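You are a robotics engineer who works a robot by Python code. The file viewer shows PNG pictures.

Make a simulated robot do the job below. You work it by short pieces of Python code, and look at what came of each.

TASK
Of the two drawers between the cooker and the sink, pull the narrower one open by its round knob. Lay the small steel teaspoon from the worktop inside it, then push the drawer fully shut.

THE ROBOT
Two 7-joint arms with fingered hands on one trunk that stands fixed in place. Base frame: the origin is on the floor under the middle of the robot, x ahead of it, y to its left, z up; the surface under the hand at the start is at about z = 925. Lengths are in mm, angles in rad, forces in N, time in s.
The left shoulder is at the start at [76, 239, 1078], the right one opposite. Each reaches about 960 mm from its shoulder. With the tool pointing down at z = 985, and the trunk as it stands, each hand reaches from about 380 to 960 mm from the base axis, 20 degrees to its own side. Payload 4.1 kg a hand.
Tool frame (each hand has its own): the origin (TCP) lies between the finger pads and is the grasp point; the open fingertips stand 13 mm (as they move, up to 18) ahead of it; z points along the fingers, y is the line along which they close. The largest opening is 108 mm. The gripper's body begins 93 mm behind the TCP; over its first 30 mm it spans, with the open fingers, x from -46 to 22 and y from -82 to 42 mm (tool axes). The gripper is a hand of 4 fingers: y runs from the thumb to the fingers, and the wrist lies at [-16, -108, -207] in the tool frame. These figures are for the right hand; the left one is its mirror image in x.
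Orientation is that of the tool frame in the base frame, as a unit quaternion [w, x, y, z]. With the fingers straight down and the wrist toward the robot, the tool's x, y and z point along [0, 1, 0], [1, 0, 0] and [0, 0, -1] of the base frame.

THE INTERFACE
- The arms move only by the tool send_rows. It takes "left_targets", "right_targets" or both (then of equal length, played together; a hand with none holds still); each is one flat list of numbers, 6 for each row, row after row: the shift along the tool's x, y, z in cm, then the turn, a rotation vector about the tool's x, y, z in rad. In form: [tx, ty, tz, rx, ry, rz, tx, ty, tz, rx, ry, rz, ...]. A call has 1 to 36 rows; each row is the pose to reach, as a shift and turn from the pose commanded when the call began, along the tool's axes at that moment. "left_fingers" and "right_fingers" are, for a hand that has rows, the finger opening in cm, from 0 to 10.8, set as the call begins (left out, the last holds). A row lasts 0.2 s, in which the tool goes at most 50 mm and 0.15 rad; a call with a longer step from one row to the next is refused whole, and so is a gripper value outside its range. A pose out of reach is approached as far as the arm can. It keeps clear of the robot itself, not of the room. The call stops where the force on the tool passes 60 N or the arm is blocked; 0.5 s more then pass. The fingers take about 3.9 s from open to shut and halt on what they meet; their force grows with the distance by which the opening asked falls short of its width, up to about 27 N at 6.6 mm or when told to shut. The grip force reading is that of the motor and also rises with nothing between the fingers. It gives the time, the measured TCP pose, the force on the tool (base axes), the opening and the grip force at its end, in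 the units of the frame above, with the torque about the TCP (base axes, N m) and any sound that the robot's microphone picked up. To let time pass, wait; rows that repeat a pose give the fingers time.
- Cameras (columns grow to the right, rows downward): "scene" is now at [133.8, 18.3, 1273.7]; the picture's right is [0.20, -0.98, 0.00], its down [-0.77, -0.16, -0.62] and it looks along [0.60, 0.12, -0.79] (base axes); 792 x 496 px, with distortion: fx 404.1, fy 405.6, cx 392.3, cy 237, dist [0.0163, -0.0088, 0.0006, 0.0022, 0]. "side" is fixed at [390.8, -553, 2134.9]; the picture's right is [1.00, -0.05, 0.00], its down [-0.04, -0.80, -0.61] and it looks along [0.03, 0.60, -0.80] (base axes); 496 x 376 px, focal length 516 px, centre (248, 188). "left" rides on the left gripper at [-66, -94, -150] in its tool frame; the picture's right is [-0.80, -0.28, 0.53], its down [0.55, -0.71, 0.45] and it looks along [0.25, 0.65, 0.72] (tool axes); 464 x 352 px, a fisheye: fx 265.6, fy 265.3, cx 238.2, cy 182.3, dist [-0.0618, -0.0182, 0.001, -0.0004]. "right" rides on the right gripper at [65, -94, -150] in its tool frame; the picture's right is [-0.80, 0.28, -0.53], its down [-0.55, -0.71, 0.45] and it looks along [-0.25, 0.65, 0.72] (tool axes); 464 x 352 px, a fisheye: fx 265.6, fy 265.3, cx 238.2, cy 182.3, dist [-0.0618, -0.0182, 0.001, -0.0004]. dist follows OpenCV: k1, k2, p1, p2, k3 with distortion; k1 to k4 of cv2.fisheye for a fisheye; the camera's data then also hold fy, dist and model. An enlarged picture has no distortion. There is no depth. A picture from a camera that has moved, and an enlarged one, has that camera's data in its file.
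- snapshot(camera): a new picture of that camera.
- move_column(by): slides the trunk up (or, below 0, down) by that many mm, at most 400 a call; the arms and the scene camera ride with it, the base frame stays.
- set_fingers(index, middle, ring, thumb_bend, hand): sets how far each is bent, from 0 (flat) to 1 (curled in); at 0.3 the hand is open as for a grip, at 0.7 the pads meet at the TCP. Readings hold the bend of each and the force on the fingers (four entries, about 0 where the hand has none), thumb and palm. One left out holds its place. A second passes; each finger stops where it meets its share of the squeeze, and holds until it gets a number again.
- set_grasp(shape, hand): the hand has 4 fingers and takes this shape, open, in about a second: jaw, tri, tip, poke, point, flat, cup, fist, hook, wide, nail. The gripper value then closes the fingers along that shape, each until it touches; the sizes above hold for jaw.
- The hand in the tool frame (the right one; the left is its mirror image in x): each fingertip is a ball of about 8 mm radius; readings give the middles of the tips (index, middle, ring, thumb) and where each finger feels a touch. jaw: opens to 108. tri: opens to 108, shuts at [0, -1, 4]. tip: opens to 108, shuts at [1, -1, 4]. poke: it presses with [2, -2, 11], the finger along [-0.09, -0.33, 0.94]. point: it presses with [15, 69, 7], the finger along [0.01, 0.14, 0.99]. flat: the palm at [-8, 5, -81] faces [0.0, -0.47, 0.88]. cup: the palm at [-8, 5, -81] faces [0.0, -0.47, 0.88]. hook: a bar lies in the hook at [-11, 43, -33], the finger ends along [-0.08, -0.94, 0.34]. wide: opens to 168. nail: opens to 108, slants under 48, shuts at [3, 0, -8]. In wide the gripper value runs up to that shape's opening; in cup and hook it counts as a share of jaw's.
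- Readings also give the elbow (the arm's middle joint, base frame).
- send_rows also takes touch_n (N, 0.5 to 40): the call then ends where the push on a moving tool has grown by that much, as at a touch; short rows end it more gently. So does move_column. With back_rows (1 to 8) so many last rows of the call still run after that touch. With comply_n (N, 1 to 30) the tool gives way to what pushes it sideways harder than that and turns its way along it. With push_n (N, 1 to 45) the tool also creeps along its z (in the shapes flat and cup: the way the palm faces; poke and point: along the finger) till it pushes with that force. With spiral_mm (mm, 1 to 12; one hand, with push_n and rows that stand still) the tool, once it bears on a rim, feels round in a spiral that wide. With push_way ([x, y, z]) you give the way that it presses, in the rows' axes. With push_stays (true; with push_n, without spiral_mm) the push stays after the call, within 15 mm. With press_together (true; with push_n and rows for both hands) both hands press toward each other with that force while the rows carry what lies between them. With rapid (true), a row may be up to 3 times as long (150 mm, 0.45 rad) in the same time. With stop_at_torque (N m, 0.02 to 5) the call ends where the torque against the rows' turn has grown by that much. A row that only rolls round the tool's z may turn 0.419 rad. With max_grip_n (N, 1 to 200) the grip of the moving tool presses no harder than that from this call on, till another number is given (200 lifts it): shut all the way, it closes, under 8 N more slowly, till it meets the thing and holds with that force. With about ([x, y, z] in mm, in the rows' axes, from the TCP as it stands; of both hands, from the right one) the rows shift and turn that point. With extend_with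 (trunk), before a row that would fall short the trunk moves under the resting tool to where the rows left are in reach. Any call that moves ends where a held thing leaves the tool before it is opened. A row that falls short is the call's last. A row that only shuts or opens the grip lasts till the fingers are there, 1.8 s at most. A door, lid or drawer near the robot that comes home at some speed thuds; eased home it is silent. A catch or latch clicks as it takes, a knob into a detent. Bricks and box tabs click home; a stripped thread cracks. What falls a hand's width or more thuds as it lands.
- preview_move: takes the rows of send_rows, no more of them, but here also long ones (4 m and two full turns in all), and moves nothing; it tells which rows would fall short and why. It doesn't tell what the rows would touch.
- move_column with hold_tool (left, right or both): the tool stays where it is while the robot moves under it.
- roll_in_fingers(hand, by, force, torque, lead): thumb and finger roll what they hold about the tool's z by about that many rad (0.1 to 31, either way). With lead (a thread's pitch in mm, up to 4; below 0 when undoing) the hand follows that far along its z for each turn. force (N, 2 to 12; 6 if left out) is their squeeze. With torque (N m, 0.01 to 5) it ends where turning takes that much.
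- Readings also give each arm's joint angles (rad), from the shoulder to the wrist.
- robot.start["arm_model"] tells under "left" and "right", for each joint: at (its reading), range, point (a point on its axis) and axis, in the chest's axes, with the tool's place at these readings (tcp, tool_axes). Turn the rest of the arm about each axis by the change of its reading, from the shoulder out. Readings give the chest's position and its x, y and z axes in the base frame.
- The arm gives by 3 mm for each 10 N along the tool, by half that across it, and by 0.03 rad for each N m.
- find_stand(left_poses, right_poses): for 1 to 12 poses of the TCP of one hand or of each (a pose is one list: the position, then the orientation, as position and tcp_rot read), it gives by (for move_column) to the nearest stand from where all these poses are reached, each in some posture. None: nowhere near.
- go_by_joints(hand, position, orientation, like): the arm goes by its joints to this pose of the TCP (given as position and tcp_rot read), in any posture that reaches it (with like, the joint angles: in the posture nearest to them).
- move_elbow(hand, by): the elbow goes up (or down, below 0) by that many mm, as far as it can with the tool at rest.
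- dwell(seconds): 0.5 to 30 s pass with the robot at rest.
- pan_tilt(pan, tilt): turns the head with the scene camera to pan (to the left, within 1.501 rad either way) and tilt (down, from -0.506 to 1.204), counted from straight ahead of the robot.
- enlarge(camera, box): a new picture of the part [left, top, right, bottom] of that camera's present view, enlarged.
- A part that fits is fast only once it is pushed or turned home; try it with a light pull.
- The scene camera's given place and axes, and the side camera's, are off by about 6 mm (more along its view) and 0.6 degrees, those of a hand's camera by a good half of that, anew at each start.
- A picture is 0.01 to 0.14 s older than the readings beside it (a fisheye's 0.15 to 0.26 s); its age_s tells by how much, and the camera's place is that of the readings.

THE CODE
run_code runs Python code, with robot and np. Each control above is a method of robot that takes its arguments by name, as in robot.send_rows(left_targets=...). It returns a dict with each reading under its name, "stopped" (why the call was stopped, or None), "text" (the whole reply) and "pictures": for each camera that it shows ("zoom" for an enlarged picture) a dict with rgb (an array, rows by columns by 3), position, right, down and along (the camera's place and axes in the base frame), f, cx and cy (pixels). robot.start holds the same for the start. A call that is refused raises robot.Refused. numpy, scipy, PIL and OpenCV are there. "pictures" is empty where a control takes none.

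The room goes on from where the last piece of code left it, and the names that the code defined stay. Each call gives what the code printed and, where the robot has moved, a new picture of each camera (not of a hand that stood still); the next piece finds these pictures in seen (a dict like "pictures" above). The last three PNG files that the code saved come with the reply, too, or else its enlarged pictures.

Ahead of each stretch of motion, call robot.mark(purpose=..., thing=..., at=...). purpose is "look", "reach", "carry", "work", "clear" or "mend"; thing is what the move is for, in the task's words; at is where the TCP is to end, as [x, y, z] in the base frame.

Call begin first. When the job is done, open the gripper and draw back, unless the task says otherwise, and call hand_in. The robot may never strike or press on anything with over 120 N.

Request:
begin()

```text
The code runs in /workdir/runs/start0.
time: 0.0
left_position: [480.6, 473.6, 1120.4]
left_tcp_rot: [0.0, 0.707, 0.707, -0.001]
left_force: [-0.3, 0.2, 0.8]
left_moment: [0.03, -0.01, -0.01]
left_width: 107.6
left_finger_force: 0.0
left_shape: jaw
left_bend: [0.3, 0.3, 0.3, 0.3]
left_finger forces: [0.0, 0.1, 0.0, 0.1, 0.1, 0.0]
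left_fingertips: [[-8.8, 60.9, 3.9], [10.2, 61.6, 4.1], [27.6, 61.6, -0.1], [7.1, -61.4, 2.0]]
left_joint angles: [0.265, 1.635, 0.45, 2.15, 1.62, -1.606, 0.672]
left_elbow: [122.2, 617.7, 1129.5]
right_position: [625.3, 26.0, 1106.9]
right_tcp_rot: [0.0, 0.707, 0.707, -0.001]
right_force: [0.3, -0.6, -0.8]
right_moment: [-0.02, -0.03, 0.0]
right_width: 108.0
right_finger_force: 0.0
right_shape: jaw
right_bend: [0.3, 0.3, 0.3, 0.3]
right_finger forces: [0.1, 0.0, 0.0, 0.0, 0.1, 0.1]
right_fingertips: [[8.6, 61.3, 3.7], [-10.1, 61.5, 3.7], [-27.6, 62.3, 0.5], [-7.5, -60.4, 1.8]]
right_joint angles: [1.833, 0.674, -1.079, 1.477, -1.857, 1.648, -1.983]
right_elbow: [440.4, -305.5, 1242.6]
trunk travel left (down, up): [-584.0, 356.0]
chest position: [2.9, 2.5, 1077.1]
chest axes: [[1.0, -0.0002, -0.0036], [0.0002, 1.0, -0.0019], [0.0036, 0.0019, 1.0]]
head pan, tilt: [0.197, 0.902]
at 0 s; pictures: scene, right, left, side
```

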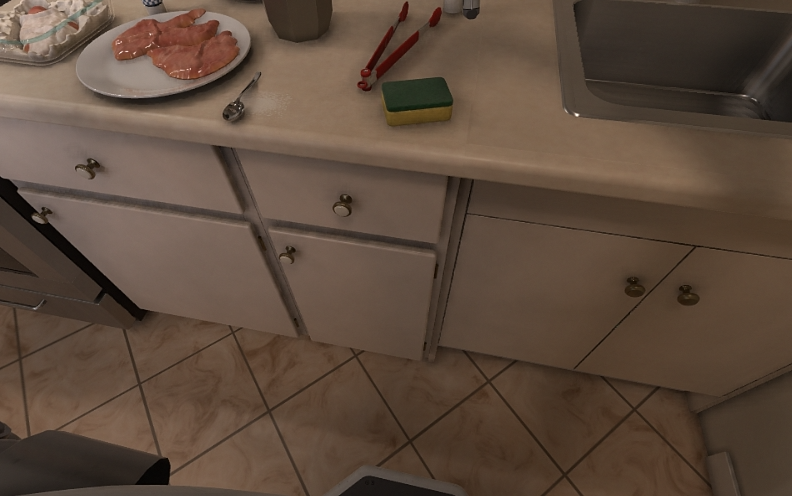

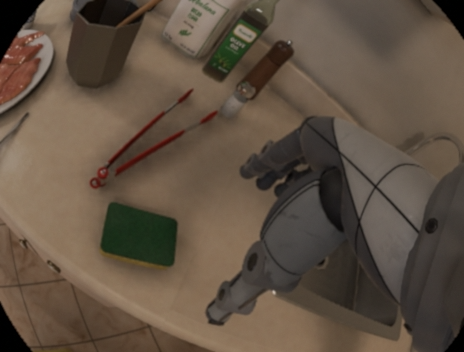

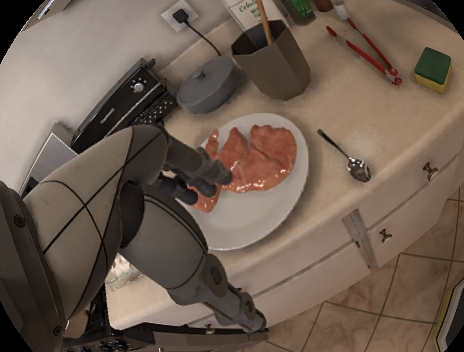

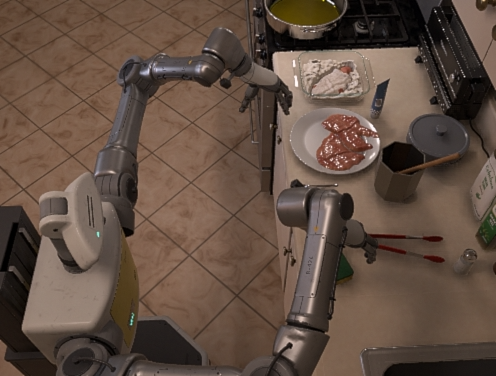

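```python
import pickle
print(robot.start.keys())
for k,v in robot.start['pictures'].items():
    print(k,{a:b for a,b in v.items() if a!='rgb'})
print(robot.start['arm_model'])
z1=robot.enlarge(camera='scene',box=[200,55,300,135])
z2=robot.enlarge(camera='scene',box=[200,130,480,290])
z3=robot.enlarge(camera='side',box=[250,170,400,330])
for z in (z1,z2,z3):
    print({a:b for a,b in z['pictures']['zoom'].items() if a!='rgb'}, z['pictures']['zoom']['rgb'].shape)
```

```text
dict_keys(['stopped', 'text', 'time', 'left_position', 'left_tcp_rot', 'left_force', 'left_moment', 'left_width', 'left_finger_force', 'left_shape', 'left_bend', 'left_finger forces', 'left_fingertips', 'left_joint angles', 'left_elbow', 'right_position', 'right_tcp_rot', 'right_force', 'right_moment', 'right_width', 'right_finger_force', 'right_shape', 'right_bend', 'right_finger forces', 'right_fingertips', 'right_joint angles', 'right_elbow', 'trunk travel left (down, up)', 'chest position', 'chest axes', 'head pan, tilt', 'pictures', 'arm_model'])
scene {'position': array([ 133.8,   18.3, 1273.7]), 'right': array([ 0.1964, -0.9805,  0.0011]), 'down': array([-0.7719, -0.1553, -0.6165]), 'along': array([ 0.6046,  0.1202, -0.7874]), 'f': 404.1, 'cx': 392.3, 'cy': 237.0, 'fy': 405.6, 'dist': array([ 0.0163, -0.0088,  0.0006,  0.0022,  0.    ]), 'model': 'radial', 'age_s': 0.025}
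right {'position': array([ 529.9,   92.2, 1255.7]), 'right': array([ 0.2835, -0.7977,  0.5323]), 'down': array([-0.7052, -0.5496, -0.4479]), 'along': array([ 0.6498, -0.2483, -0.7183]), 'f': 265.6, 'cx': 238.2, 'cy': 182.3, 'fy': 265.3, 'dist': array([-0.0618, -0.0182,  0.001 , -0.0004]), 'model': 'fisheye', 'age_s': 0.229}
left {'position': array([ 387.4,  407.8, 1270.3]), 'right': array([-0.2839, -0.7986, -0.5306]), 'down': array([-0.7057,  0.5487, -0.4482]), 'along': array([ 0.649 ,  0.2472, -0.7195]), 'f': 265.6, 'cx': 238.2, 'cy': 182.3, 'fy': 265.3, 'dist': array([-0.0618, -0.0182,  0.001 , -0.0004]), 'model': 'fisheye', 'age_s': 0.213}
side {'position': array([ 390.8, -553. , 2134.9]), 'right': array([ 0.9988, -0.0483,  0.    ]), 'down': array([-0.0384, -0.7951, -0.6052]), 'along': array([ 0.0292,  0.6045, -0.7961]), 'f': 516.5, 'cx': 248.0, 'cy': 188.0, 'age_s': 0.046}
{'left': {'at': [0.26494, 1.63607, 0.4496, 2.14955, 1.61897, -1.60658, 0.6723], 'range': [[-1.15192, 2.96706], [-0.40143, 2.56563], [-2.56563, 2.56563], [0.03491, 2.51327], [-2.86234, 2.86234], [-2.00713, 2.00713], [-3.00197, 3.00197]], 'point': [[66.2, 163.6, 0.8], [71.9, 237.0, 1.7], [78.8, 351.3, 10.4], [118.9, 615.1, 50.9], [196.9, 573.8, 117.0], [363.9, 484.7, 254.2], [397.2, 484.8, 210.5]], 'axis': [[0.0011, -0.9548, -0.2973], [0.9642, -0.0779, 0.2535], [-0.0606, -0.9953, -0.0751], [0.6516, 0.0175, -0.7584], [-0.5998, 0.6239, -0.501], [-0.4952, -0.7813, -0.38], [-0.6066, -0.0022, 0.795]], 'slides': [False, False, False, False, False, False, False], 'tcp': [473.3, 469.1, 47.9], 'tool_axes': [[0.0001, 1.0, 0.0028], [1.0, -0.0001, 0.0061], [0.0061, 0.0028, -1.0]]}, 'right': {'at': [1.83225, 0.67335, -1.07879, 1.4762, -1.85773, 1.64759, -1.98357], 'range': [[-1.15192, 2.96706], [-0.40143, 2.56563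], [-2.56563, 2.56563], [0.03491, 2.51327], [-2.86234, 2.86234], [-2.00713, 2.00713], [-3.00197, 3.00197]], 'point': [[66.2, -167.7, 0.2], [87.1, -233.2, 26.3], [190.3, -265.2, 65.4], [436.9, -309.9, 165.4], [493.2, -225.1, 207.6], [506.7, 6.0, 240.2], [540.1, 6.1, 196.4]], 'axis': [[-0.001, -0.9559, 0.2937], [0.2618, -0.2837, -0.9225], [0.8982, -0.278, 0.3405], [-0.3975, -0.1834, 0.8991], [0.2715, 0.9124, 0.3062], [-0.7281, 0.4028, -0.5546], [0.6067, 0.0021, -0.7949]], 'slides': [False, False, False, False, False, False, False], 'tcp': [616.2, 22.8, 33.9], 'tool_axes': [[0.0002, 1.0, 0.0028], [1.0, -0.0002, 0.0061], [0.0061, 0.0028, -1.0]]}}
{'position': array([ 133.8,   18.3, 1273.7]), 'right': array([ 0.1964, -0.9805,  0.0011]), 'down': array([-0.7719, -0.1553, -0.6165]), 'along': array([ 0.6046,  0.1202, -0.7874]), 'f': 2530.9, 'cx': 1287.3, 'cy': 1133.8, 'age_s': 0.025} (498, 792, 3)
{'position': array([ 133.8,   18.3, 1273.7]), 'right': array([ 0.1964, -0.9805,  0.0011]), 'down': array([-0.7719, -0.1553, -0.6165]), 'along': array([ 0.6046,  0.1202, -0.7874]), 'f': 1143.8, 'cx': 544.2, 'cy': 325.2, 'age_s': 0.025} (498, 792, 3)
{'position': array([ 390.8, -553. , 2134.9]), 'right': array([ 0.9988, -0.0483,  0.    ]), 'down': array([-0.0384, -0.7951, -0.6052]), 'along': array([ 0.0292,  0.6045, -0.7961]), 'f': 1213.8, 'cx': 67.1, 'cy': 42.3, 'age_s': 0.046} (376, 496, 3)
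at 0 s; pictures: 002_zoom.png, 003_zoom.png, 004_zoom.png
```

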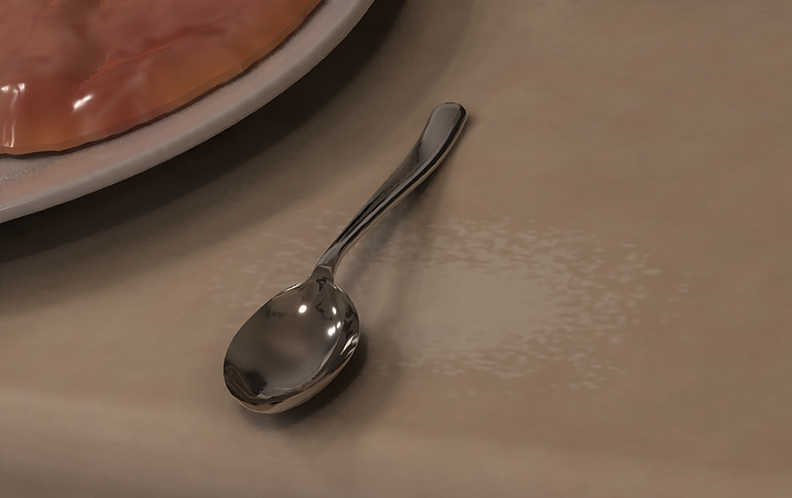

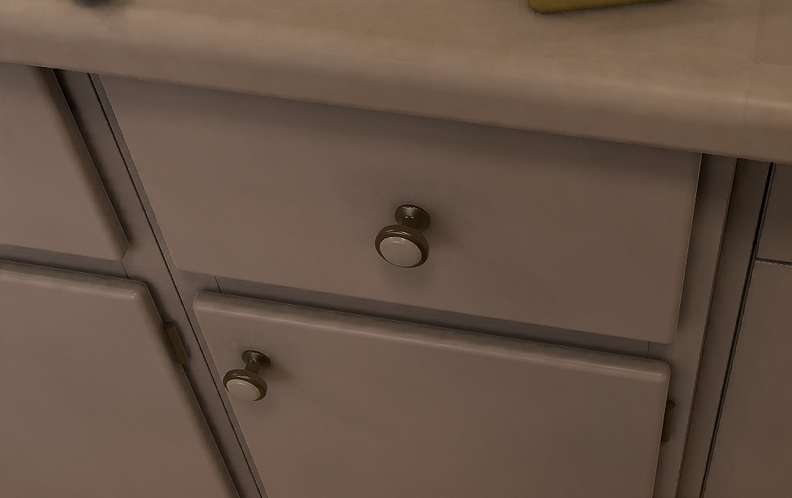

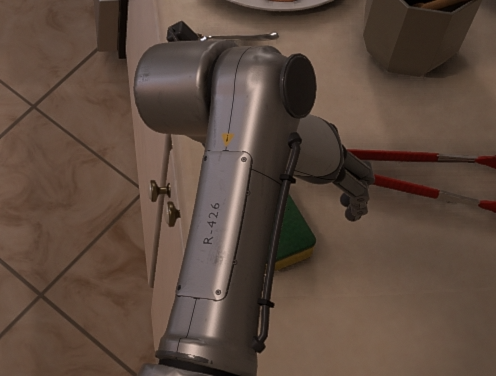

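```python
z4=robot.enlarge(camera='side',box=[270,235,320,280])
z5=robot.enlarge(camera='left',box=[390,140,464,200])
z6=robot.enlarge(camera='left',box=[300,115,390,195])
for z in (z4,z5,z6):
    print({a:b for a,b in z['pictures']['zoom'].items() if a!='rgb'}, z['pictures']['zoom']['rgb'].shape)
```

```text
{'position': array([ 390.8, -553. , 2134.9]), 'right': array([ 0.9988, -0.0483,  0.    ]), 'down': array([-0.0384, -0.7951, -0.6052]), 'along': array([ 0.0292,  0.6045, -0.7961]), 'f': 4315.9, 'cx': -144.7, 'cy': -392.7, 'age_s': 0.046} (376, 496, 3)
{'position': array([ 387.4,  407.8, 1270.3]), 'right': array([-0.2839, -0.7986, -0.5306]), 'down': array([-0.7057,  0.5487, -0.4482]), 'along': array([ 0.649 ,  0.2472, -0.7195]), 'f': 720.6, 'cx': -478.2, 'cy': 283.9, 'age_s': 0.213} (464, 464, 3)
{'position': array([ 387.4,  407.8, 1270.3]), 'right': array([-0.2839, -0.7986, -0.5306]), 'down': array([-0.7057,  0.5487, -0.4482]), 'along': array([ 0.649 ,  0.2472, -0.7195]), 'f': 1036.1, 'cx': -246.9, 'cy': 360.6, 'age_s': 0.213} (464, 464, 3)
at 0 s; pictures: 005_zoom.png, 006_zoom.png, 007_zoom.png
```

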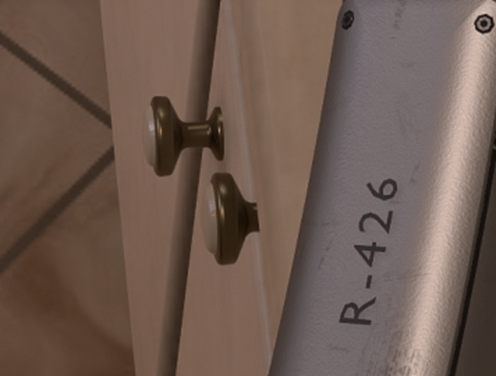

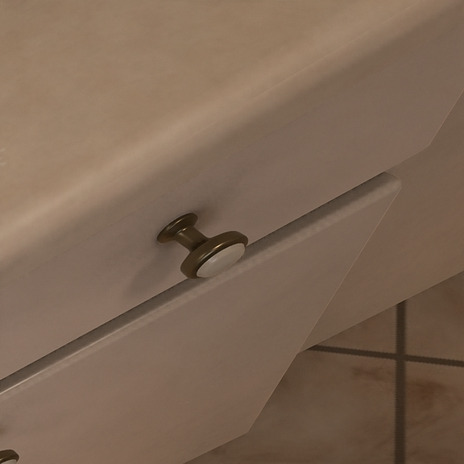

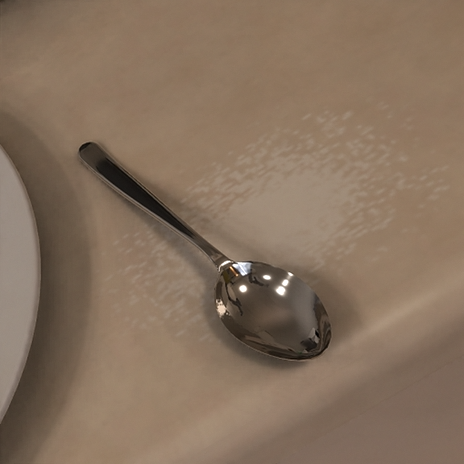

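```python
import cv2
from scipy.spatial.transform import Rotation as Rot
np.set_printoptions(precision=3,suppress=True,linewidth=160)
def P(z): return z['pictures']['zoom']
def ray(c,u,v):
    fx=c['f']; fy=c.get('fy',fx)
    K=np.array([[fx,0,c['cx']],[0,fy,c['cy']],[0,0,1]])
    pt=np.array([[[u,v]]],float)
    if c.get('model')=='fisheye':
        x,y=cv2.fisheye.undistortPoints(pt,K,np.array(c['dist'],float))[0,0]
    elif 'dist' in c:
        x,y=cv2.undistortPoints(pt,K,np.array(c['dist'],float))[0,0]
    else:
        x,y=(u-c['cx'])/fx,(v-c['cy'])/fy
    d=x*np.array(c['right'])+y*np.array(c['down'])+np.array(c['along'])
    return np.array(c['position'],float),d/np.linalg.norm(d)
def proj(c,p):
    d=np.array(p,float)-c['position']
    q=np.array([d@c['right'],d@c['down'],d@c['along']])
    fx=c['f']; fy=c.get('fy',fx)
    K=np.array([[fx,0,c['cx']],[0,fy,c['cy']],[0,0,1]])
    if c.get('model')=='fisheye':
        return cv2.fisheye.projectPoints(q.reshape(1,1,3),np.zeros(3),np.zeros(3),K,np.array(c['dist'],float))[0][0,0]
    elif 'dist' in c:
        return cv2.projectPoints(q.reshape(1,1,3),np.zeros(3),np.zeros(3),K,np.array(c['dist'],float))[0][0,0]
    return np.array([fx*q[0]/q[2]+c['cx'],fy*q[1]/q[2]+c['cy']])
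def tri(*rays):
    A=np.zeros((3,3));b=np.zeros(3)
    for o,d in rays:
        M=np.eye(3)-np.outer(d,d);A+=M;b+=M@o
    p=np.linalg.solve(A,b)
    return p,[round(float(np.linalg.norm(np.cross(p-o,d))),1) for o,d in rays]
def onplane(r,ax,val):
    o,d=r; return o+d*(val-o[ax])/d[ax]
print('knob face',tri(ray(P(z2),401,252),ray(P(z5),221,261),ray(P(z4),208,218)))
print('knob face s+l',tri(ray(P(z2),401,252),ray(P(z5),221,261)))
print('knob face s+side',tri(ray(P(z2),401,252),ray(P(z4),208,218)))
print('knob base',tri(ray(P(z2),412,217),ray(P(z5),177,227)))
print('door knob face',tri(ray(P(z2),243,390),ray(P(z4),149,136)))
print('drawer BR corner',tri(ray(P(z2),675,343),ray(P(z5),428,147)))
print('door TR corner',tri(ray(P(z2),669,370),ray(P(z5),402,183)))
print('spoon end',tri(ray(P(z1),452,103),ray(P(z6),83,145)))
print('spoon neck',tri(ray(P(z1),323,272),ray(P(z6),226,265)))
print('spoon tip',tri(ray(P(z1),252,408),ray(P(z6),324,352)))
S=robot.start['pictures']
for nm,uv in dict(end=(452,103),neck=(323,272),tip=(252,408),salt=(480,300)).items():
    print(nm,onplane(ray(P(z1),*uv),2,925),onplane(ray(P(z1),*uv),2,935))
```

```text
knob face (array([548.815, 189.427, 782.754]), [4.9, 3.0, 6.2])
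knob face s+l (array([548.846, 186.522, 777.912]), [1.9, 1.9])
knob face s+side (array([550.83 , 189.786, 782.25 ]), [5.3, 5.3])
knob base (array([576.575, 187.039, 779.097]), [1.2, 1.2])
door knob face (array([551.769, 326.104, 603.862]), [6.4, 6.4])
drawer BR corner (array([578.692,  23.698, 693.291]), [2.8, 2.8])
door TR corner (array([579.904,  26.18 , 658.501]), [5.2, 5.2])
spoon end (array([699.646, 354.15 , 918.248]), [0.1, 0.1])
spoon neck (array([605.667, 344.807, 928.489]), [1.1, 1.1])
spoon tip (array([557.814, 340.275, 926.   ]), [0.2, 0.2])
end [688.79  347.758 925.   ] [672.874 338.31  935.   ]
neck [612.059 348.155 925.   ] [598.344 338.695 935.   ]
tip [559.292 341.19  925.   ] [547.09 331.93 935.  ]
salt [608.709 307.044 925.   ] [595.09  298.763 935.   ]
at 0 s; pictures: none, as the robot has not moved
```

```python
z7=robot.enlarge(camera='side',box=[0,160,290,376])
z8=robot.enlarge(camera='side',box=[240,30,496,230])
z9=robot.enlarge(camera='scene',box=[0,0,330,240])
```

```text
at 0 s; pictures: 008_zoom.png, 009_zoom.png, 010_zoom.png
```

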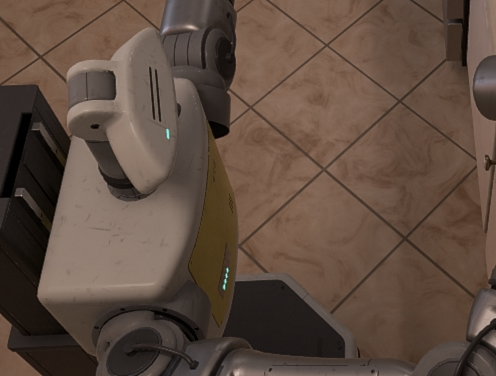

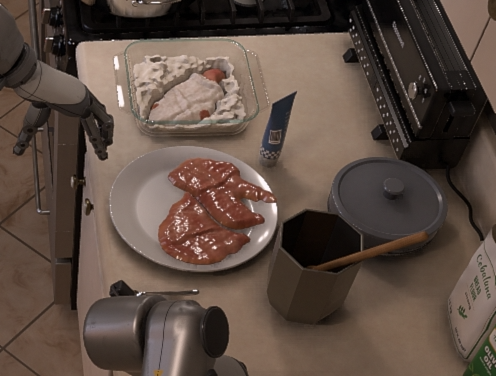

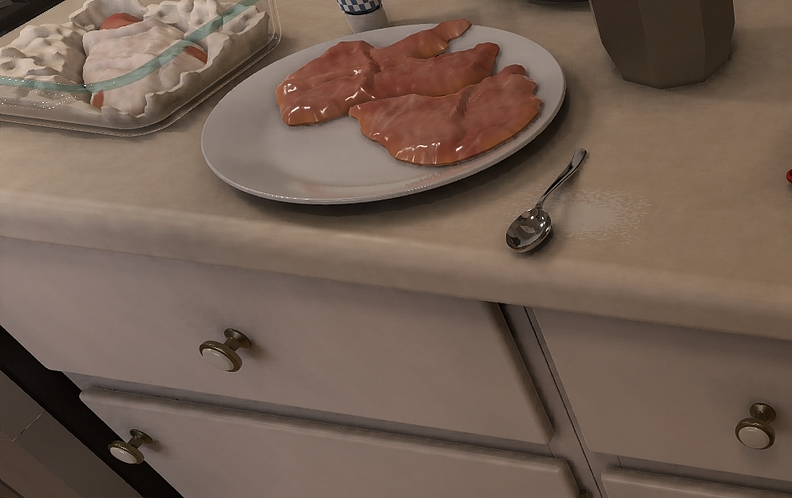

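```python
print('wide knob',onplane(ray(P(z9),237,339),0,577),'wide right corner',onplane(ray(P(z9),548,443),0,577),'wide left corner',onplane(ray(P(z9),50,370),0,577))
print('narrow BL',onplane(ray(P(z2),178,270),0,577),'BR',onplane(ray(P(z2),675,343),0,577),'TL vis',onplane(ray(P(z2),100,75),0,577),'TR vis',onplane(ray(P(z2),700,153),0,577))
# plate rim
for uv in [(566,80),(555,110),(520,145),(470,177),(400,198)]:
    print('plate',onplane(ray(P(z9),*uv),2,945))
for uv in [(200,271),(108,205),(277,205)]:
    print('plate side',onplane(ray(P(z8),*uv),2,945))
print('counter edge side',onplane(ray(P(z8),78,50),2,905),onplane(ray(P(z8),106,280),2,905),onplane(ray(P(z4),258,217),2,905))
print('trunk front', onplane(ray(P(z7),237,240),1,0),onplane(ray(P(z7),210,150),1,0))
# worktop height by plane sweep
za=robot.enlarge(camera='scene',box=[190,30,400,150]); zb=robot.enlarge(camera='left',box=[310,70,430,190]); zc=robot.enlarge(camera='right',box=[0,80,130,230])
def rect(c,z,x0=560,x1=760,y0=180,y1=380,s=3):
    X,Y=np.meshgrid(np.arange(x0,x1,1/s),np.arange(y1,y0,-1/s))
    D=np.stack([X,Y,np.full_like(X,z)],-1)-c['position']
    u=c['f']*(D@c['right'])/(D@c['along'])+c['cx']; v=c['f']*(D@c['down'])/(D@c['along'])+c['cy']
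    return cv2.remap(c['rgb'],u.astype('f4'),v.astype('f4'),cv2.INTER_LINEAR)
from PIL import Image
Image.fromarray(np.hstack([rect(P(z),920,x0=530,x1=730,y0=220,y1=420) for z in (za,zb,zc)])).save('rect.png')
```

```text
wide knob [577.    664.127 773.779] wide right corner [577.    396.574 695.801] wide left corner [577.    930.522 686.218]
narrow BL [577.    356.352 693.456] BR [577.     22.377 699.48 ] TL vis [577.    358.373 858.601] TR vis [577.     24.243 861.997]
plate [751.591 382.206 945.   ]
plate [705.412 371.17  945.   ]
plate [653.132 375.322 945.   ]
plate [607.052 391.132 945.   ]
plate [573.851 425.623 945.   ]
plate side [704.003 388.858 945.   ]
plate side [573.237 535.705 945.   ]
plate side [853.204 522.167 945.   ]
counter edge side [560.379 987.493 905.   ] [560.285 409.351 905.   ] [553.982 127.342 905.   ]
trunk front [155.513   0.    994.779] [ 164.355    0.    1236.424]
at 0 s; pictures: rect.png
```

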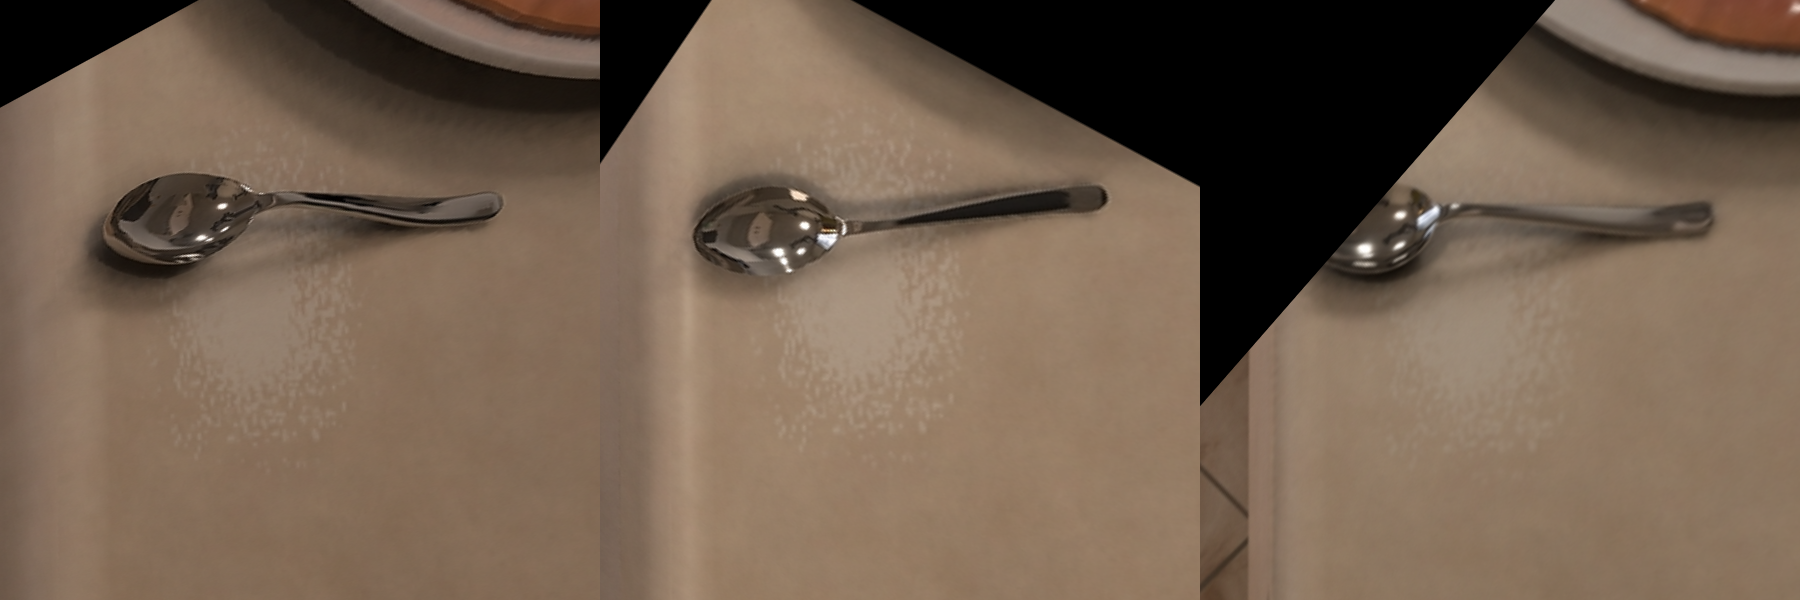

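```python
AM=robot.start['arm_model']
last=robot.start
def q2R(q): return Rot.from_quat([q[1],q[2],q[3],q[0]]).as_matrix()
def R2q(R):
    q=Rot.from_matrix(R).as_quat(); return [float(q[3]),float(q[0]),float(q[1]),float(q[2])]
def pose(h,r=None):
    r=r or last
    return np.array(r[h+'_position'],float),q2R(r[h+'_tcp_rot'])
def mkR(z,y):
    z=np.array(z,float);z/=np.linalg.norm(z);y=np.array(y,float);y-=z*(y@z);y/=np.linalg.norm(y)
    return np.column_stack([np.cross(y,z),y,z])
def rows(p0,R0,ps):
    out=[]
    for p,R in ps:
        out+=list(R0.T@(np.array(p)-p0)/10)+list(Rot.from_matrix(R0.T@R).as_rotvec())
    return [float(v) for v in out]
def fk(h,q,r=None):
    r=r or last
    m=AM[h]; C=np.array(r['chest axes']).T; c=np.array(r['chest position'])
    R=np.eye(3);t=np.zeros(3);pts=[];axs=[]
    for i in range(7):
        a=np.array(m['axis'][i]);p=np.array(m['point'][i])
        pts.append(c+C@(R@p+t));axs.append(C@R@a)
        Ri=Rot.from_rotvec(a/np.linalg.norm(a)*(q[i]-m['at'][i])).as_matrix()
        t=R@(p-Ri@p)+t;R=R@Ri
    return c+C@(R@np.array(m['tcp'])+t),C@R@np.array(m['tool_axes']).T,np.array(pts),np.array(axs)
print(fk('right',last['right_joint angles'])[:3])
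K=np.array([563,188,779.])
def Rz(a): return Rot.from_euler('z',a,degrees=True).as_matrix()
def Ry(a): return Rot.from_euler('y',a,degrees=True).as_matrix()
def Rx(a): return Rot.from_euler('x',a,degrees=True).as_matrix()
for h in ('right','left'):
  p0,R0=pose(h)
  for roll in (0,45,90,135,180):
    s=1 if h=='right' else -1
    R=mkR([1,0,0],[0,s*np.sin(np.radians(roll)),np.cos(np.radians(roll))])
    fs=robot.find_stand(**{h+'_poses':[list(map(float,K-[d,0,0]))+R2q(R) for d in (0,120,230)]})
    print(h,roll,fs['text'])
```

```text
(array([ 618.918,   25.092, 1109.066]), array([[ 0.001,  1.   ,  0.003],
       [ 1.   , -0.001,  0.001],
       [ 0.001,  0.003, -1.   ]]), array([[  69.067, -165.213, 1077.38 ],
       [  90.044, -230.663, 1103.545],
       [ 193.331, -262.655, 1142.422],
       [ 440.178, -307.323, 1241.828],
       [ 496.583, -222.425, 1283.692],
       [ 510.122,    8.746, 1315.776],
       [ 543.371,    8.746, 1271.861]]))
right 0 by: None
right 45 by: 0.0
right 90 by: 0.0
right 135 by: 100.0
right 180 by: -500.0
left 0 by: 0.0
left 45 by: 0.0
left 90 by: 0.0
left 135 by: 100.0
left 180 by: 100.0
at 0 s; pictures: scene, side
```

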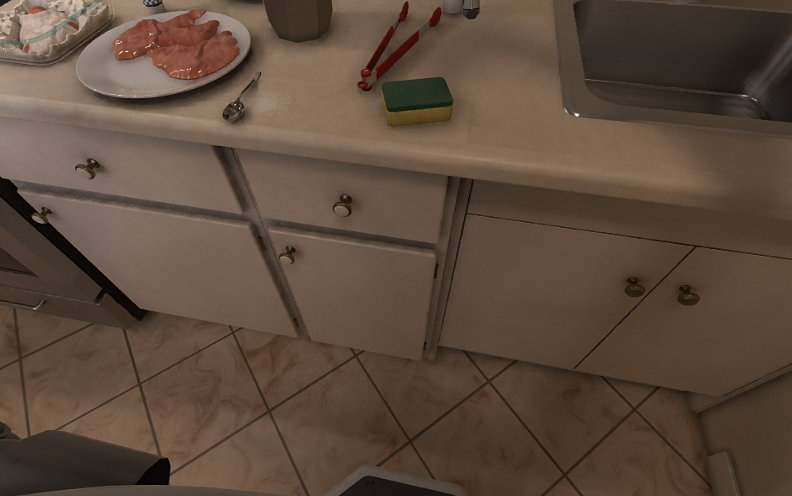

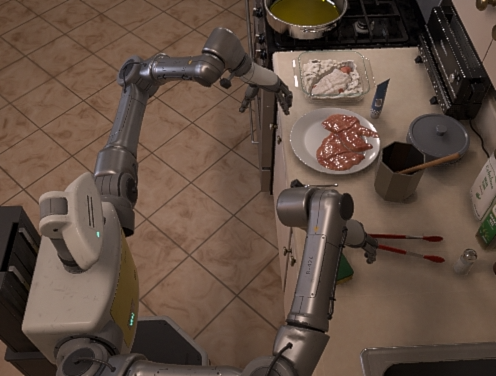

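```python
from scipy.spatial.transform import Slerp
def slerp(Ra,Rb,t): return Ra@Rot.from_rotvec(t*Rot.from_matrix(Ra.T@Rb).as_rotvec()).as_matrix()
for h in ('right','left'):
  p0,R0=pose(h)
  for roll in (0,45,90,120):
   for yaw in (0,15):
    s=1 if h=='right' else -1
    R=Rz(s*yaw)@mkR([1,0,0],[0,s*np.sin(np.radians(roll)),np.cos(np.radians(roll))])
    ps=[([450,(p0[1]+188)/2,1000],slerp(R0,R,.5)),(K-[80,0,0],R),(K,R)]+[(K-[d,0,0],R) for d in (100,150,180,210,240)]
    r=robot.preview_move(**{h+'_targets':rows(p0,R0,ps)})
    print(h,roll,yaw,r['text'])
print(r.keys())
```

```text
right 0 0 right hand would fall short: row 2, 3, 4, 5, 6, 7, 8 (row 2: the arm would meet the robot's body; short by 237.0 mm and 0.803 rad; no clear posture reaches the last pose from here; it does with the tool turned by [0.0, 0.262, 0.0] rad about the base axes; with extend_with the robot looks for a place from which the rows are in reach)
right fingertips at the last pose, as now bent (base frame): [[325.0, 197.0, 840.0], [325.0, 178.0, 841.0], [321.0, 160.0, 841.0], [323.0, 181.0, 718.0]]
right 0 15 right hand would fall short: row 2, 3, 4, 5, 6, 7, 8 (row 2: the arm would meet the robot's body; short by 218.0 mm and 0.733 rad; another posture of the arm reaches the last pose; with extend_with the robot looks for a place from which the rows are in reach)
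right fingertips at the last pose, as now bent (base frame): [[323.0, 198.0, 840.0], [327.0, 180.0, 841.0], [328.0, 161.0, 841.0], [325.0, 182.0, 718.0]]
right 45 0 right hand would fall short: row 2, 3, 4, 5, 6, 7, 8 (row 2: the arm would meet the robot's body; short by 208.0 mm and 0.75 rad; another posture of the arm reaches the last pose; with extend_with the robot looks for a place from which the rows are in reach)
right fingertips at the last pose, as now bent (base frame): [[325.0, 238.0, 816.0], [325.0, 225.0, 830.0], [321.0, 212.0, 843.0], [323.0, 140.0, 741.0]]
right 45 15 right hand would fall short: row 2, 3, 4, 5, 6, 7, 8 (row 2: the arm would meet the robot's body; short by 190.0 mm and 0.716 rad; another posture of the arm reaches the last pose; with extend_with the robot looks for a place from which the rows are in reach)
right fingertips at the last pose, as now bent (base frame): [[312.0, 237.0, 816.0], [315.0, 225.0, 830.0], [315.0, 211.0, 843.0], [336.0, 142.0, 741.0]]
right 90 0 right hand would fall short: row 2, 3, 4, 5, 6, 7, 8 (row 2: the arm would meet the robot's body; short by 101.0 mm and 0.454 rad; another posture of the arm reaches the last pose; with extend_with the robot looks for a place from which the rows are in reach)
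right fingertips at the last pose, as now bent (base frame): [[325.0, 249.0, 770.0], [325.0, 250.0, 789.0], [321.0, 250.0, 807.0], [323.0, 127.0, 786.0]]
right 90 15 right hand would fall short: row 2, 3, 4, 5, 6, 7, 8 (row 2: the arm would meet the robot's body; short by 136.0 mm and 0.646 rad; another posture of the arm reaches the last pose; with extend_with the robot looks for a place from which the rows are in reach)
right fingertips at the last pose, as now bent (base frame): [[309.0, 248.0, 770.0], [309.0, 249.0, 789.0], [305.0, 248.0, 807.0], [339.0, 130.0, 786.0]]
right 120 0 right hand would fall short: row 2, 3, 4, 5, 6, 7, 8 (row 2: the arm would meet the robot's body; short by 27.0 mm and 0.14 rad; the last pose is in reach with the trunk moved by 50.0 mm; with extend_with the robot looks for a place from which the rows are in reach)
right fingertips at the last pose, as now bent (base frame): [[325.0, 237.0, 741.0], [325.0, 247.0, 757.0], [321.0, 256.0, 772.0], [323.0, 139.0, 815.0]]
right 120 15 right hand would fall short: row 2, 3, 4, 5, 6, 7, 8 (row 2: the arm would meet the robot's body; short by 81.0 mm and 0.454 rad; the last pose is in reach with the trunk moved by 50.0 mm; with extend_with the robot looks for a place from which the rows are in reach)
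right fingertips at the last pose, as now bent (base frame): [[313.0, 236.0, 741.0], [310.0, 246.0, 757.0], [304.0, 254.0, 772.0], [336.0, 141.0, 815.0]]
left 0 0 left hand would fall short: row 1, 2, 3, 4, 5, 6, 7, 8 (row 1: joint 4 at its end (1 is at the shoulder); short by 115.0 mm and 0.489 rad; another posture of the arm reaches the last pose; with extend_with the robot looks for a place from which the rows are in reach)
left fingertips at the last pose, as now bent (base frame): [[327.0, 178.0, 840.0], [327.0, 197.0, 840.0], [323.0, 215.0, 841.0], [325.0, 194.0, 718.0]]
left 0 15 left hand would fall short: row 1, 2, 3, 4, 5, 6, 7, 8 (row 1: joint 4 at its end (1 is at the shoulder); short by 114.0 mm and 0.471 rad; another posture of the arm reaches the last pose; with extend_with the robot looks for a place from which the rows are in reach)
left fingertips at the last pose, as now bent (base frame): [[324.0, 177.0, 840.0], [329.0, 196.0, 840.0], [330.0, 214.0, 841.0], [327.0, 194.0, 718.0]]
left 45 0 left hand would fall short: row 1, 2, 3, 4, 5, 6, 7, 8 (row 1: joint 4 at its end (1 is at the shoulder); short by 114.0 mm and 0.524 rad; another posture of the arm reaches the last pose; with extend_with the robot looks for a place from which the rows are in reach)
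left fingertips at the last pose, as now bent (base frame): [[327.0, 138.0, 815.0], [327.0, 151.0, 829.0], [323.0, 163.0, 842.0], [325.0, 235.0, 740.0]]
left 45 15 left hand would fall short: row 1, 2, 3, 4, 5, 6, 7, 8 (row 1: joint 4 at its end (1 is at the shoulder); short by 114.0 mm and 0.559 rad; another posture of the arm reaches the last pose; with extend_with the robot looks for a place from which the rows are in reach)
left fingertips at the last pose, as now bent (base frame): [[314.0, 138.0, 815.0], [317.0, 151.0, 829.0], [316.0, 164.0, 842.0], [337.0, 233.0, 740.0]]
left 90 0 left hand would fall short: row 1, 2, 3, 4, 5, 6, 7, 8 (row 1: joint 4 at its end (1 is at the shoulder); short by 114.0 mm and 0.628 rad; another posture of the arm reaches the last pose; with extend_with the robot looks for a place from which the rows are in reach)
left fingertips at the last pose, as now bent (base frame): [[327.0, 126.0, 769.0], [327.0, 126.0, 788.0], [323.0, 125.0, 806.0], [325.0, 248.0, 786.0]]
left 90 15 left hand would fall short: row 1, 2, 3, 4, 5, 6, 7, 8 (row 1: joint 4 at its end (1 is at the shoulder); short by 108.0 mm and 0.646 rad; another posture of the arm reaches the last pose; with extend_with the robot looks for a place from which the rows are in reach)
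left fingertips at the last pose, as now bent (base frame): [[311.0, 127.0, 769.0], [311.0, 127.0, 788.0], [307.0, 127.0, 806.0], [340.0, 246.0, 786.0]]
left 120 0 left hand would fall short: row 1, 2, 3, 4, 5, 6, 7, 8 (row 1: joint 4 at its end (1 is at the shoulder); short by 102.0 mm and 0.663 rad; another posture of the arm reaches the last pose; with extend_with the robot looks for a place from which the rows are in reach)
left fingertips at the last pose, as now bent (base frame): [[327.0, 139.0, 740.0], [327.0, 129.0, 757.0], [323.0, 119.0, 772.0], [325.0, 236.0, 815.0]]
left 120 15 left hand would fall short: row 1, 2, 3, 4, 5, 6, 7, 8 (row 1: joint 4 at its end (1 is at the shoulder); short by 109.0 mm and 0.75 rad; another posture of the arm reaches the last pose; with extend_with the robot looks for a place from which the rows are in reach)
left fingertips at the last pose, as now bent (base frame): [[314.0, 140.0, 740.0], [312.0, 130.0, 757.0], [305.0, 122.0, 772.0], [337.0, 234.0, 815.0]]
dict_keys(['stopped', 'text', 'left hand would fall short', 'left fingertips at the last pose, as now bent (base frame)', 'pictures'])
at 0 s; pictures: scene, side
```

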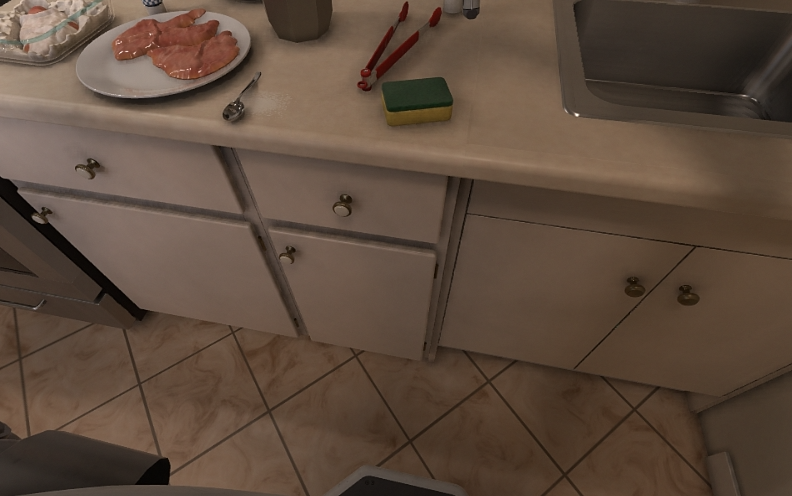

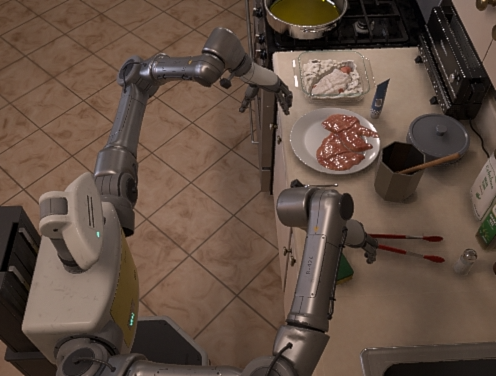

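```python
from scipy.optimize import least_squares
def ik(h,p,R,q0,dz=0,iters=60,r=None):
    q=np.array(q0,float); rg=np.array(AM[h]['range'])
    for it in range(iters):
        t,Rc,pts,axs=fk(h,q,r)
        t=t+[0,0,dz];pts=pts+[0,0,dz]
        e=np.r_[(np.array(p)-t)/300,Rot.from_matrix(R@Rc.T).as_rotvec()]
        if np.linalg.norm(e)<2e-3: break
        J=np.vstack([np.cross(axs,t-pts).T/300,axs.T])
        dq=J.T@np.linalg.solve(J@J.T+1e-3*np.eye(6),e)
        m=np.abs(dq).max()
        if m>.3: dq*=.3/m
        q=np.clip(q+dq,rg[:,0]+.02,rg[:,1]-.02)
    return q,np.linalg.norm(e),pts
def track(h,ps,q0,dz=0,n=8,p0=None,R0=None):
    if p0 is None: p0,R0=pose(h); p0=p0+[0,0,dz]
    q=np.array(q0)
    for p,R in ps:
        for k in range(1,n+1):
            q,e,pts=ik(h,p0+(np.array(p)-p0)*k/n,slerp(R0,R,k/n),q,dz)
        print(np.round(p),q.round(2),round(e,3),'elbow',pts[3].round(),'wrist',pts[5].round())
        p0,R0=np.array(p,float),R
    return q
h='right';p0,R0=pose(h)
for roll,dz in ((90,0),(120,0),(120,100),(150,100),(90,150)):
    R=mkR([1,0,0],[0,np.sin(np.radians(roll)),np.cos(np.radians(roll))])
    ps=[([480,100,1000],slerp(R0,R,.5)),(K-[50,0,0],R),(K,R)]+[(K-[d,0,0],R) for d in (120,230)]
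    print(roll,dz);track(h,ps,last['right_joint angles'],dz)
```

```text
90 0
[ 480  100 1000] [ 2.03  0.34 -1.41  2.12 -2.34  1.82 -1.88] 0.0 elbow [ 430. -164. 1270.] wrist [ 275.   86. 1113.]
[513. 188. 779.] [ 2.07 -0.38 -2.3   1.78 -2.84  1.71 -1.82] 0.173 elbow [ 347.   53. 1143.] wrist [322.  74. 808.]
[563. 188. 779.] [ 2.07 -0.38 -2.41  1.69 -2.84  1.59 -1.74] 0.191 elbow [ 348.   51. 1143.] wrist [372.  71. 809.]
[443. 188. 779.] [ 2.02 -0.38 -2.17  1.89 -2.84  1.88 -1.95] 0.194 elbow [ 349.   52. 1132.] wrist [258.  76. 810.]
[333. 188. 779.] [ 1.93 -0.38 -2.02  1.99 -2.84  1.99 -2.1 ] 0.285 elbow [ 356.   46. 1108.] wrist [185.  79. 821.]
120 0
[ 480  100 1000] [ 2.04  0.35 -1.38  2.02 -2.2   1.73 -2.19] 0.0 elbow [ 429. -165. 1274.] wrist [ 289.  103. 1135.]
[513. 188. 779.] [ 1.98 -0.19 -2.07  1.83 -2.84  1.43 -2.6 ] 0.0 elbow [ 393.   -0. 1155.] wrist [306. 102. 847.]
[563. 188. 779.] [ 2.03 -0.2  -2.17  1.73 -2.84  1.28 -2.5 ] 0.002 elbow [ 385.    7. 1168.] wrist [356. 102. 847.]
[443. 188. 779.] [ 2.07 -0.33 -2.02  1.91 -2.72  1.57 -2.49] 0.001 elbow [ 351.   47. 1158.] wrist [236. 102. 847.]
[333. 188. 779.] [ 1.8  -0.38 -1.85  2.02 -2.81  1.93 -2.77] 0.002 elbow [ 363.   38. 1077.] wrist [126. 102. 847.]
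120 100
[ 480  100 1000] [ 1.92  0.22 -1.54  2.03 -2.37  1.74 -2.05] 0.0 elbow [ 446. -133. 1310.] wrist [ 289.  103. 1135.]
[513. 188. 779.] [ 1.83 -0.38 -2.3   1.6  -2.84  1.4  -2.44] 0.072 elbow [ 369.   32. 1176.] wrist [314.  99. 851.]
[563. 188. 779.] [ 1.85 -0.38 -2.39  1.51 -2.84  1.27 -2.37] 0.077 elbow [ 369.   32. 1181.] wrist [363.  98. 851.]
[443. 188. 779.] [ 1.76 -0.38 -2.2   1.71 -2.84  1.58 -2.54] 0.109 elbow [ 370.   28. 1158.] wrist [249.  98. 852.]
[333. 188. 779.] [ 1.59 -0.38 -2.11  1.82 -2.84  1.87 -2.7 ] 0.295 elbow [ 371.   15. 1111.] wrist [168.  91. 854.]
150 100
[ 480  100 1000] [ 1.92  0.21 -1.51  1.9  -2.2   1.68 -2.38] 0.0 elbow [ 445. -129. 1311.] wrist [ 307.  131. 1155.]
[513. 188. 779.] [ 1.94 -0.38 -2.24  1.48 -2.46  1.14 -2.98] 0.13 elbow [ 359.   43. 1208.] wrist [327. 143. 891.]
[563. 188. 779.] [ 1.94 -0.38 -2.33  1.39 -2.45  1.   -2.98] 0.115 elbow [ 361.   42. 1209.] wrist [374. 142. 890.]
[443. 188. 779.] [ 1.9  -0.38 -2.13  1.59 -2.47  1.34 -2.98] 0.191 elbow [ 361.   42. 1199.] wrist [268. 143. 894.]
[333. 188. 779.] [ 1.75 -0.38 -2.01  1.7  -2.51  1.66 -2.98] 0.375 elbow [ 368.   31. 1159.] wrist [194. 140. 895.]
90 150
[ 480  100 1000] [ 1.82  0.14 -1.66  2.08 -2.6   1.87 -1.7 ] 0.0 elbow [ 452. -117. 1312.] wrist [ 275.   86. 1113.]
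[513. 188. 779.] [ 1.56 -0.38 -2.55  1.42 -2.84  1.71 -1.87] 0.567 elbow [ 377.    3. 1146.] wrist [340.  47. 815.]
[563. 188. 779.] [ 1.55 -0.38 -2.55  1.31 -2.84  1.58 -1.84] 0.509 elbow [ 377.    2. 1143.] wrist [366.  65. 813.]
[443. 188. 779.] [ 1.55 -0.38 -2.54  1.55 -2.84  1.88 -1.94] 0.686 elbow [ 376.    2. 1141.] wrist [299.  23. 815.]
[333. 188. 779.] [ 1.43 -0.38 -2.48  1.67 -2.84  1.99 -2.05] 0.793 elbow [ 369.   -8. 1107.] wrist [214.  12. 809.]
at 0 s; pictures: none, as the robot has not moved
```

```python
rng=np.random.default_rng(0)
def allik(h,p,R,dz=0,n=60):
    rg=np.array(AM[h]['range']);out=[]
    for i in range(n):
        q,e,pts=ik(h,p,R,rng.uniform(rg[:,0],rg[:,1]),dz,iters=40)
        if e<3e-3 and all(np.abs(q-o[0]).max()>.35 for o in out): out.append((q,pts))
    out.sort(key=lambda o:(np.sign(o[0][5]),o[1][3][2]))
    return out
for h in ('right',):
  for roll in (0,45,90):
    s=1 if h=='right' else -1
    R=mkR([1,0,0],[0,s*np.sin(np.radians(roll)),np.cos(np.radians(roll))])
    for d in (0,230):
        print(h,roll,d)
        for q,pts in allik(h,K-[d,0,0],R,n=30): print('   ',q.round(2),pts[3].round(),pts[5].round())
```

```text
right 0 0
    [ 0.32 -0.26 -0.8   0.96 -2.35 -1.23  2.19] [ 194. -113.  735.] [356. 172. 671.]
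    [ 0.88 -0.12 -1.79  0.92 -1.14 -1.85  2.09] [ 341. -125.  821.] [356. 172. 671.]
    [ 0.2  -0.31 -0.95  1.29  0.86  1.11 -1.29] [150. -95. 730.] [356. 172. 671.]
    [ 0.91 -0.09 -1.68  1.35  1.86  1.89 -1.46] [ 355. -132.  831.] [356. 172. 671.]
right 0 230
    [-0.16 -0.17 -1.13  1.32 -2.52 -1.32  1.99] [  26. -145.  707.] [126. 172. 671.]
    [ 0.31 -0.13 -1.61  1.25 -1.89 -1.75  1.7 ] [ 178. -153.  718.] [126. 172. 671.]
    [ 0.04 -0.1  -1.55  1.63  0.97  1.47 -1.7 ] [  84. -167.  700.] [126. 172. 671.]
    [-0.51 -0.3  -1.19  1.5   0.29  1.13 -1.18] [-77. -88. 753.] [126. 172. 671.]
right 45 0
    [ 0.11 -0.18 -0.61  1.42 -2.84 -0.43  1.83] [ 134. -153.  708.] [356. 100. 714.]
    [ 0.6   0.09 -1.31  1.29 -1.66 -1.04  1.26] [ 295. -223.  762.] [356. 100. 714.]
    [ 1.15  0.06 -2.04  1.33 -0.93 -1.66  1.43] [ 416. -171.  898.] [356. 100. 714.]
    [-0.04 -0.32 -0.78  1.58  0.51  0.33 -1.74] [ 79. -99. 720.] [356. 100. 714.]
    [ 0.96  0.14 -1.65  1.7   1.99  1.47 -2.21] [ 391. -212.  853.] [356. 100. 714.]
right 45 230
    [ 0.26  0.07 -1.57  1.59 -1.82 -1.21  0.92] [ 170. -229.  706.] [126. 100. 714.]
    [-0.61 -0.17 -0.83  1.86  2.74 -0.49  2.16] [-117. -136.  754.] [126. 100. 714.]
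    [ 0.79 -0.06 -2.05  1.58 -1.28 -1.84  0.93] [ 320. -158.  791.] [126. 100. 714.]
    [ 0.23  0.1  -1.61  2.    1.44  1.17 -2.63] [ 158. -242.  703.] [126. 100. 714.]
    [-0.85 -0.35 -1.01  1.66 -0.56  0.66 -1.13] [-153.  -54.  816.] [126. 100. 714.]
right 90 0
    [ 0.22 -0.08 -0.95  1.57 -1.04 -0.42 -0.44] [ 167. -180.  710.] [356.  80. 795.]
    [ 0.91  0.23 -1.63  1.61 -0.85 -1.08  0.32] [ 385. -249.  844.] [356.  80. 795.]
    [ 0.03 -0.24 -0.53  1.68 -2.84  0.29  1.09] [ 108. -131.  711.] [356.  80. 795.]
    [ 0.42  0.09 -0.9   1.86  2.62  0.65  2.4 ] [ 245. -237.  733.] [356.  80. 795.]
    [ 1.16  0.23 -1.6   1.88  2.6   1.28 -2.98] [ 436. -225.  926.] [356.  80. 795.]
right 90 230
    [ 0.1   0.08 -1.51  1.85 -1.31 -0.93 -0.26] [ 108. -236.  695.] [126.  80. 795.]
    [-0.47 -0.08 -1.14  1.84 -1.62 -0.27 -0.38] [ -84. -169.  730.] [126.  80. 795.]
    [-0.83 -0.26 -1.17  1.93 -0.54 -0.07 -1.79] [-167.  -82.  810.] [126.  80. 795.]
    [-0.38 -0.02 -1.05  2.17  2.49  0.41  1.86] [ -57. -198.  715.] [126.  80. 795.]
    [-0.51 -0.08 -0.96  2.11  2.84  0.25  1.44] [ -95. -171.  734.] [126.  80. 795.]
    [-0.6  -0.13 -0.91  1.98 -2.84  0.11  0.79] [-118. -147.  751.] [126.  80. 795.]
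    [-0.63 -0.16 -0.97  1.87 -2.2   0.    0.1 ] [-125. -137.  758.] [126.  80. 795.]
    [-0.85 -0.28 -1.05  1.83 -1.29  0.1  -1.03] [-166.  -77.  812.] [126.  80. 795.]
at 0 s; pictures: none, as the robot has not moved
```

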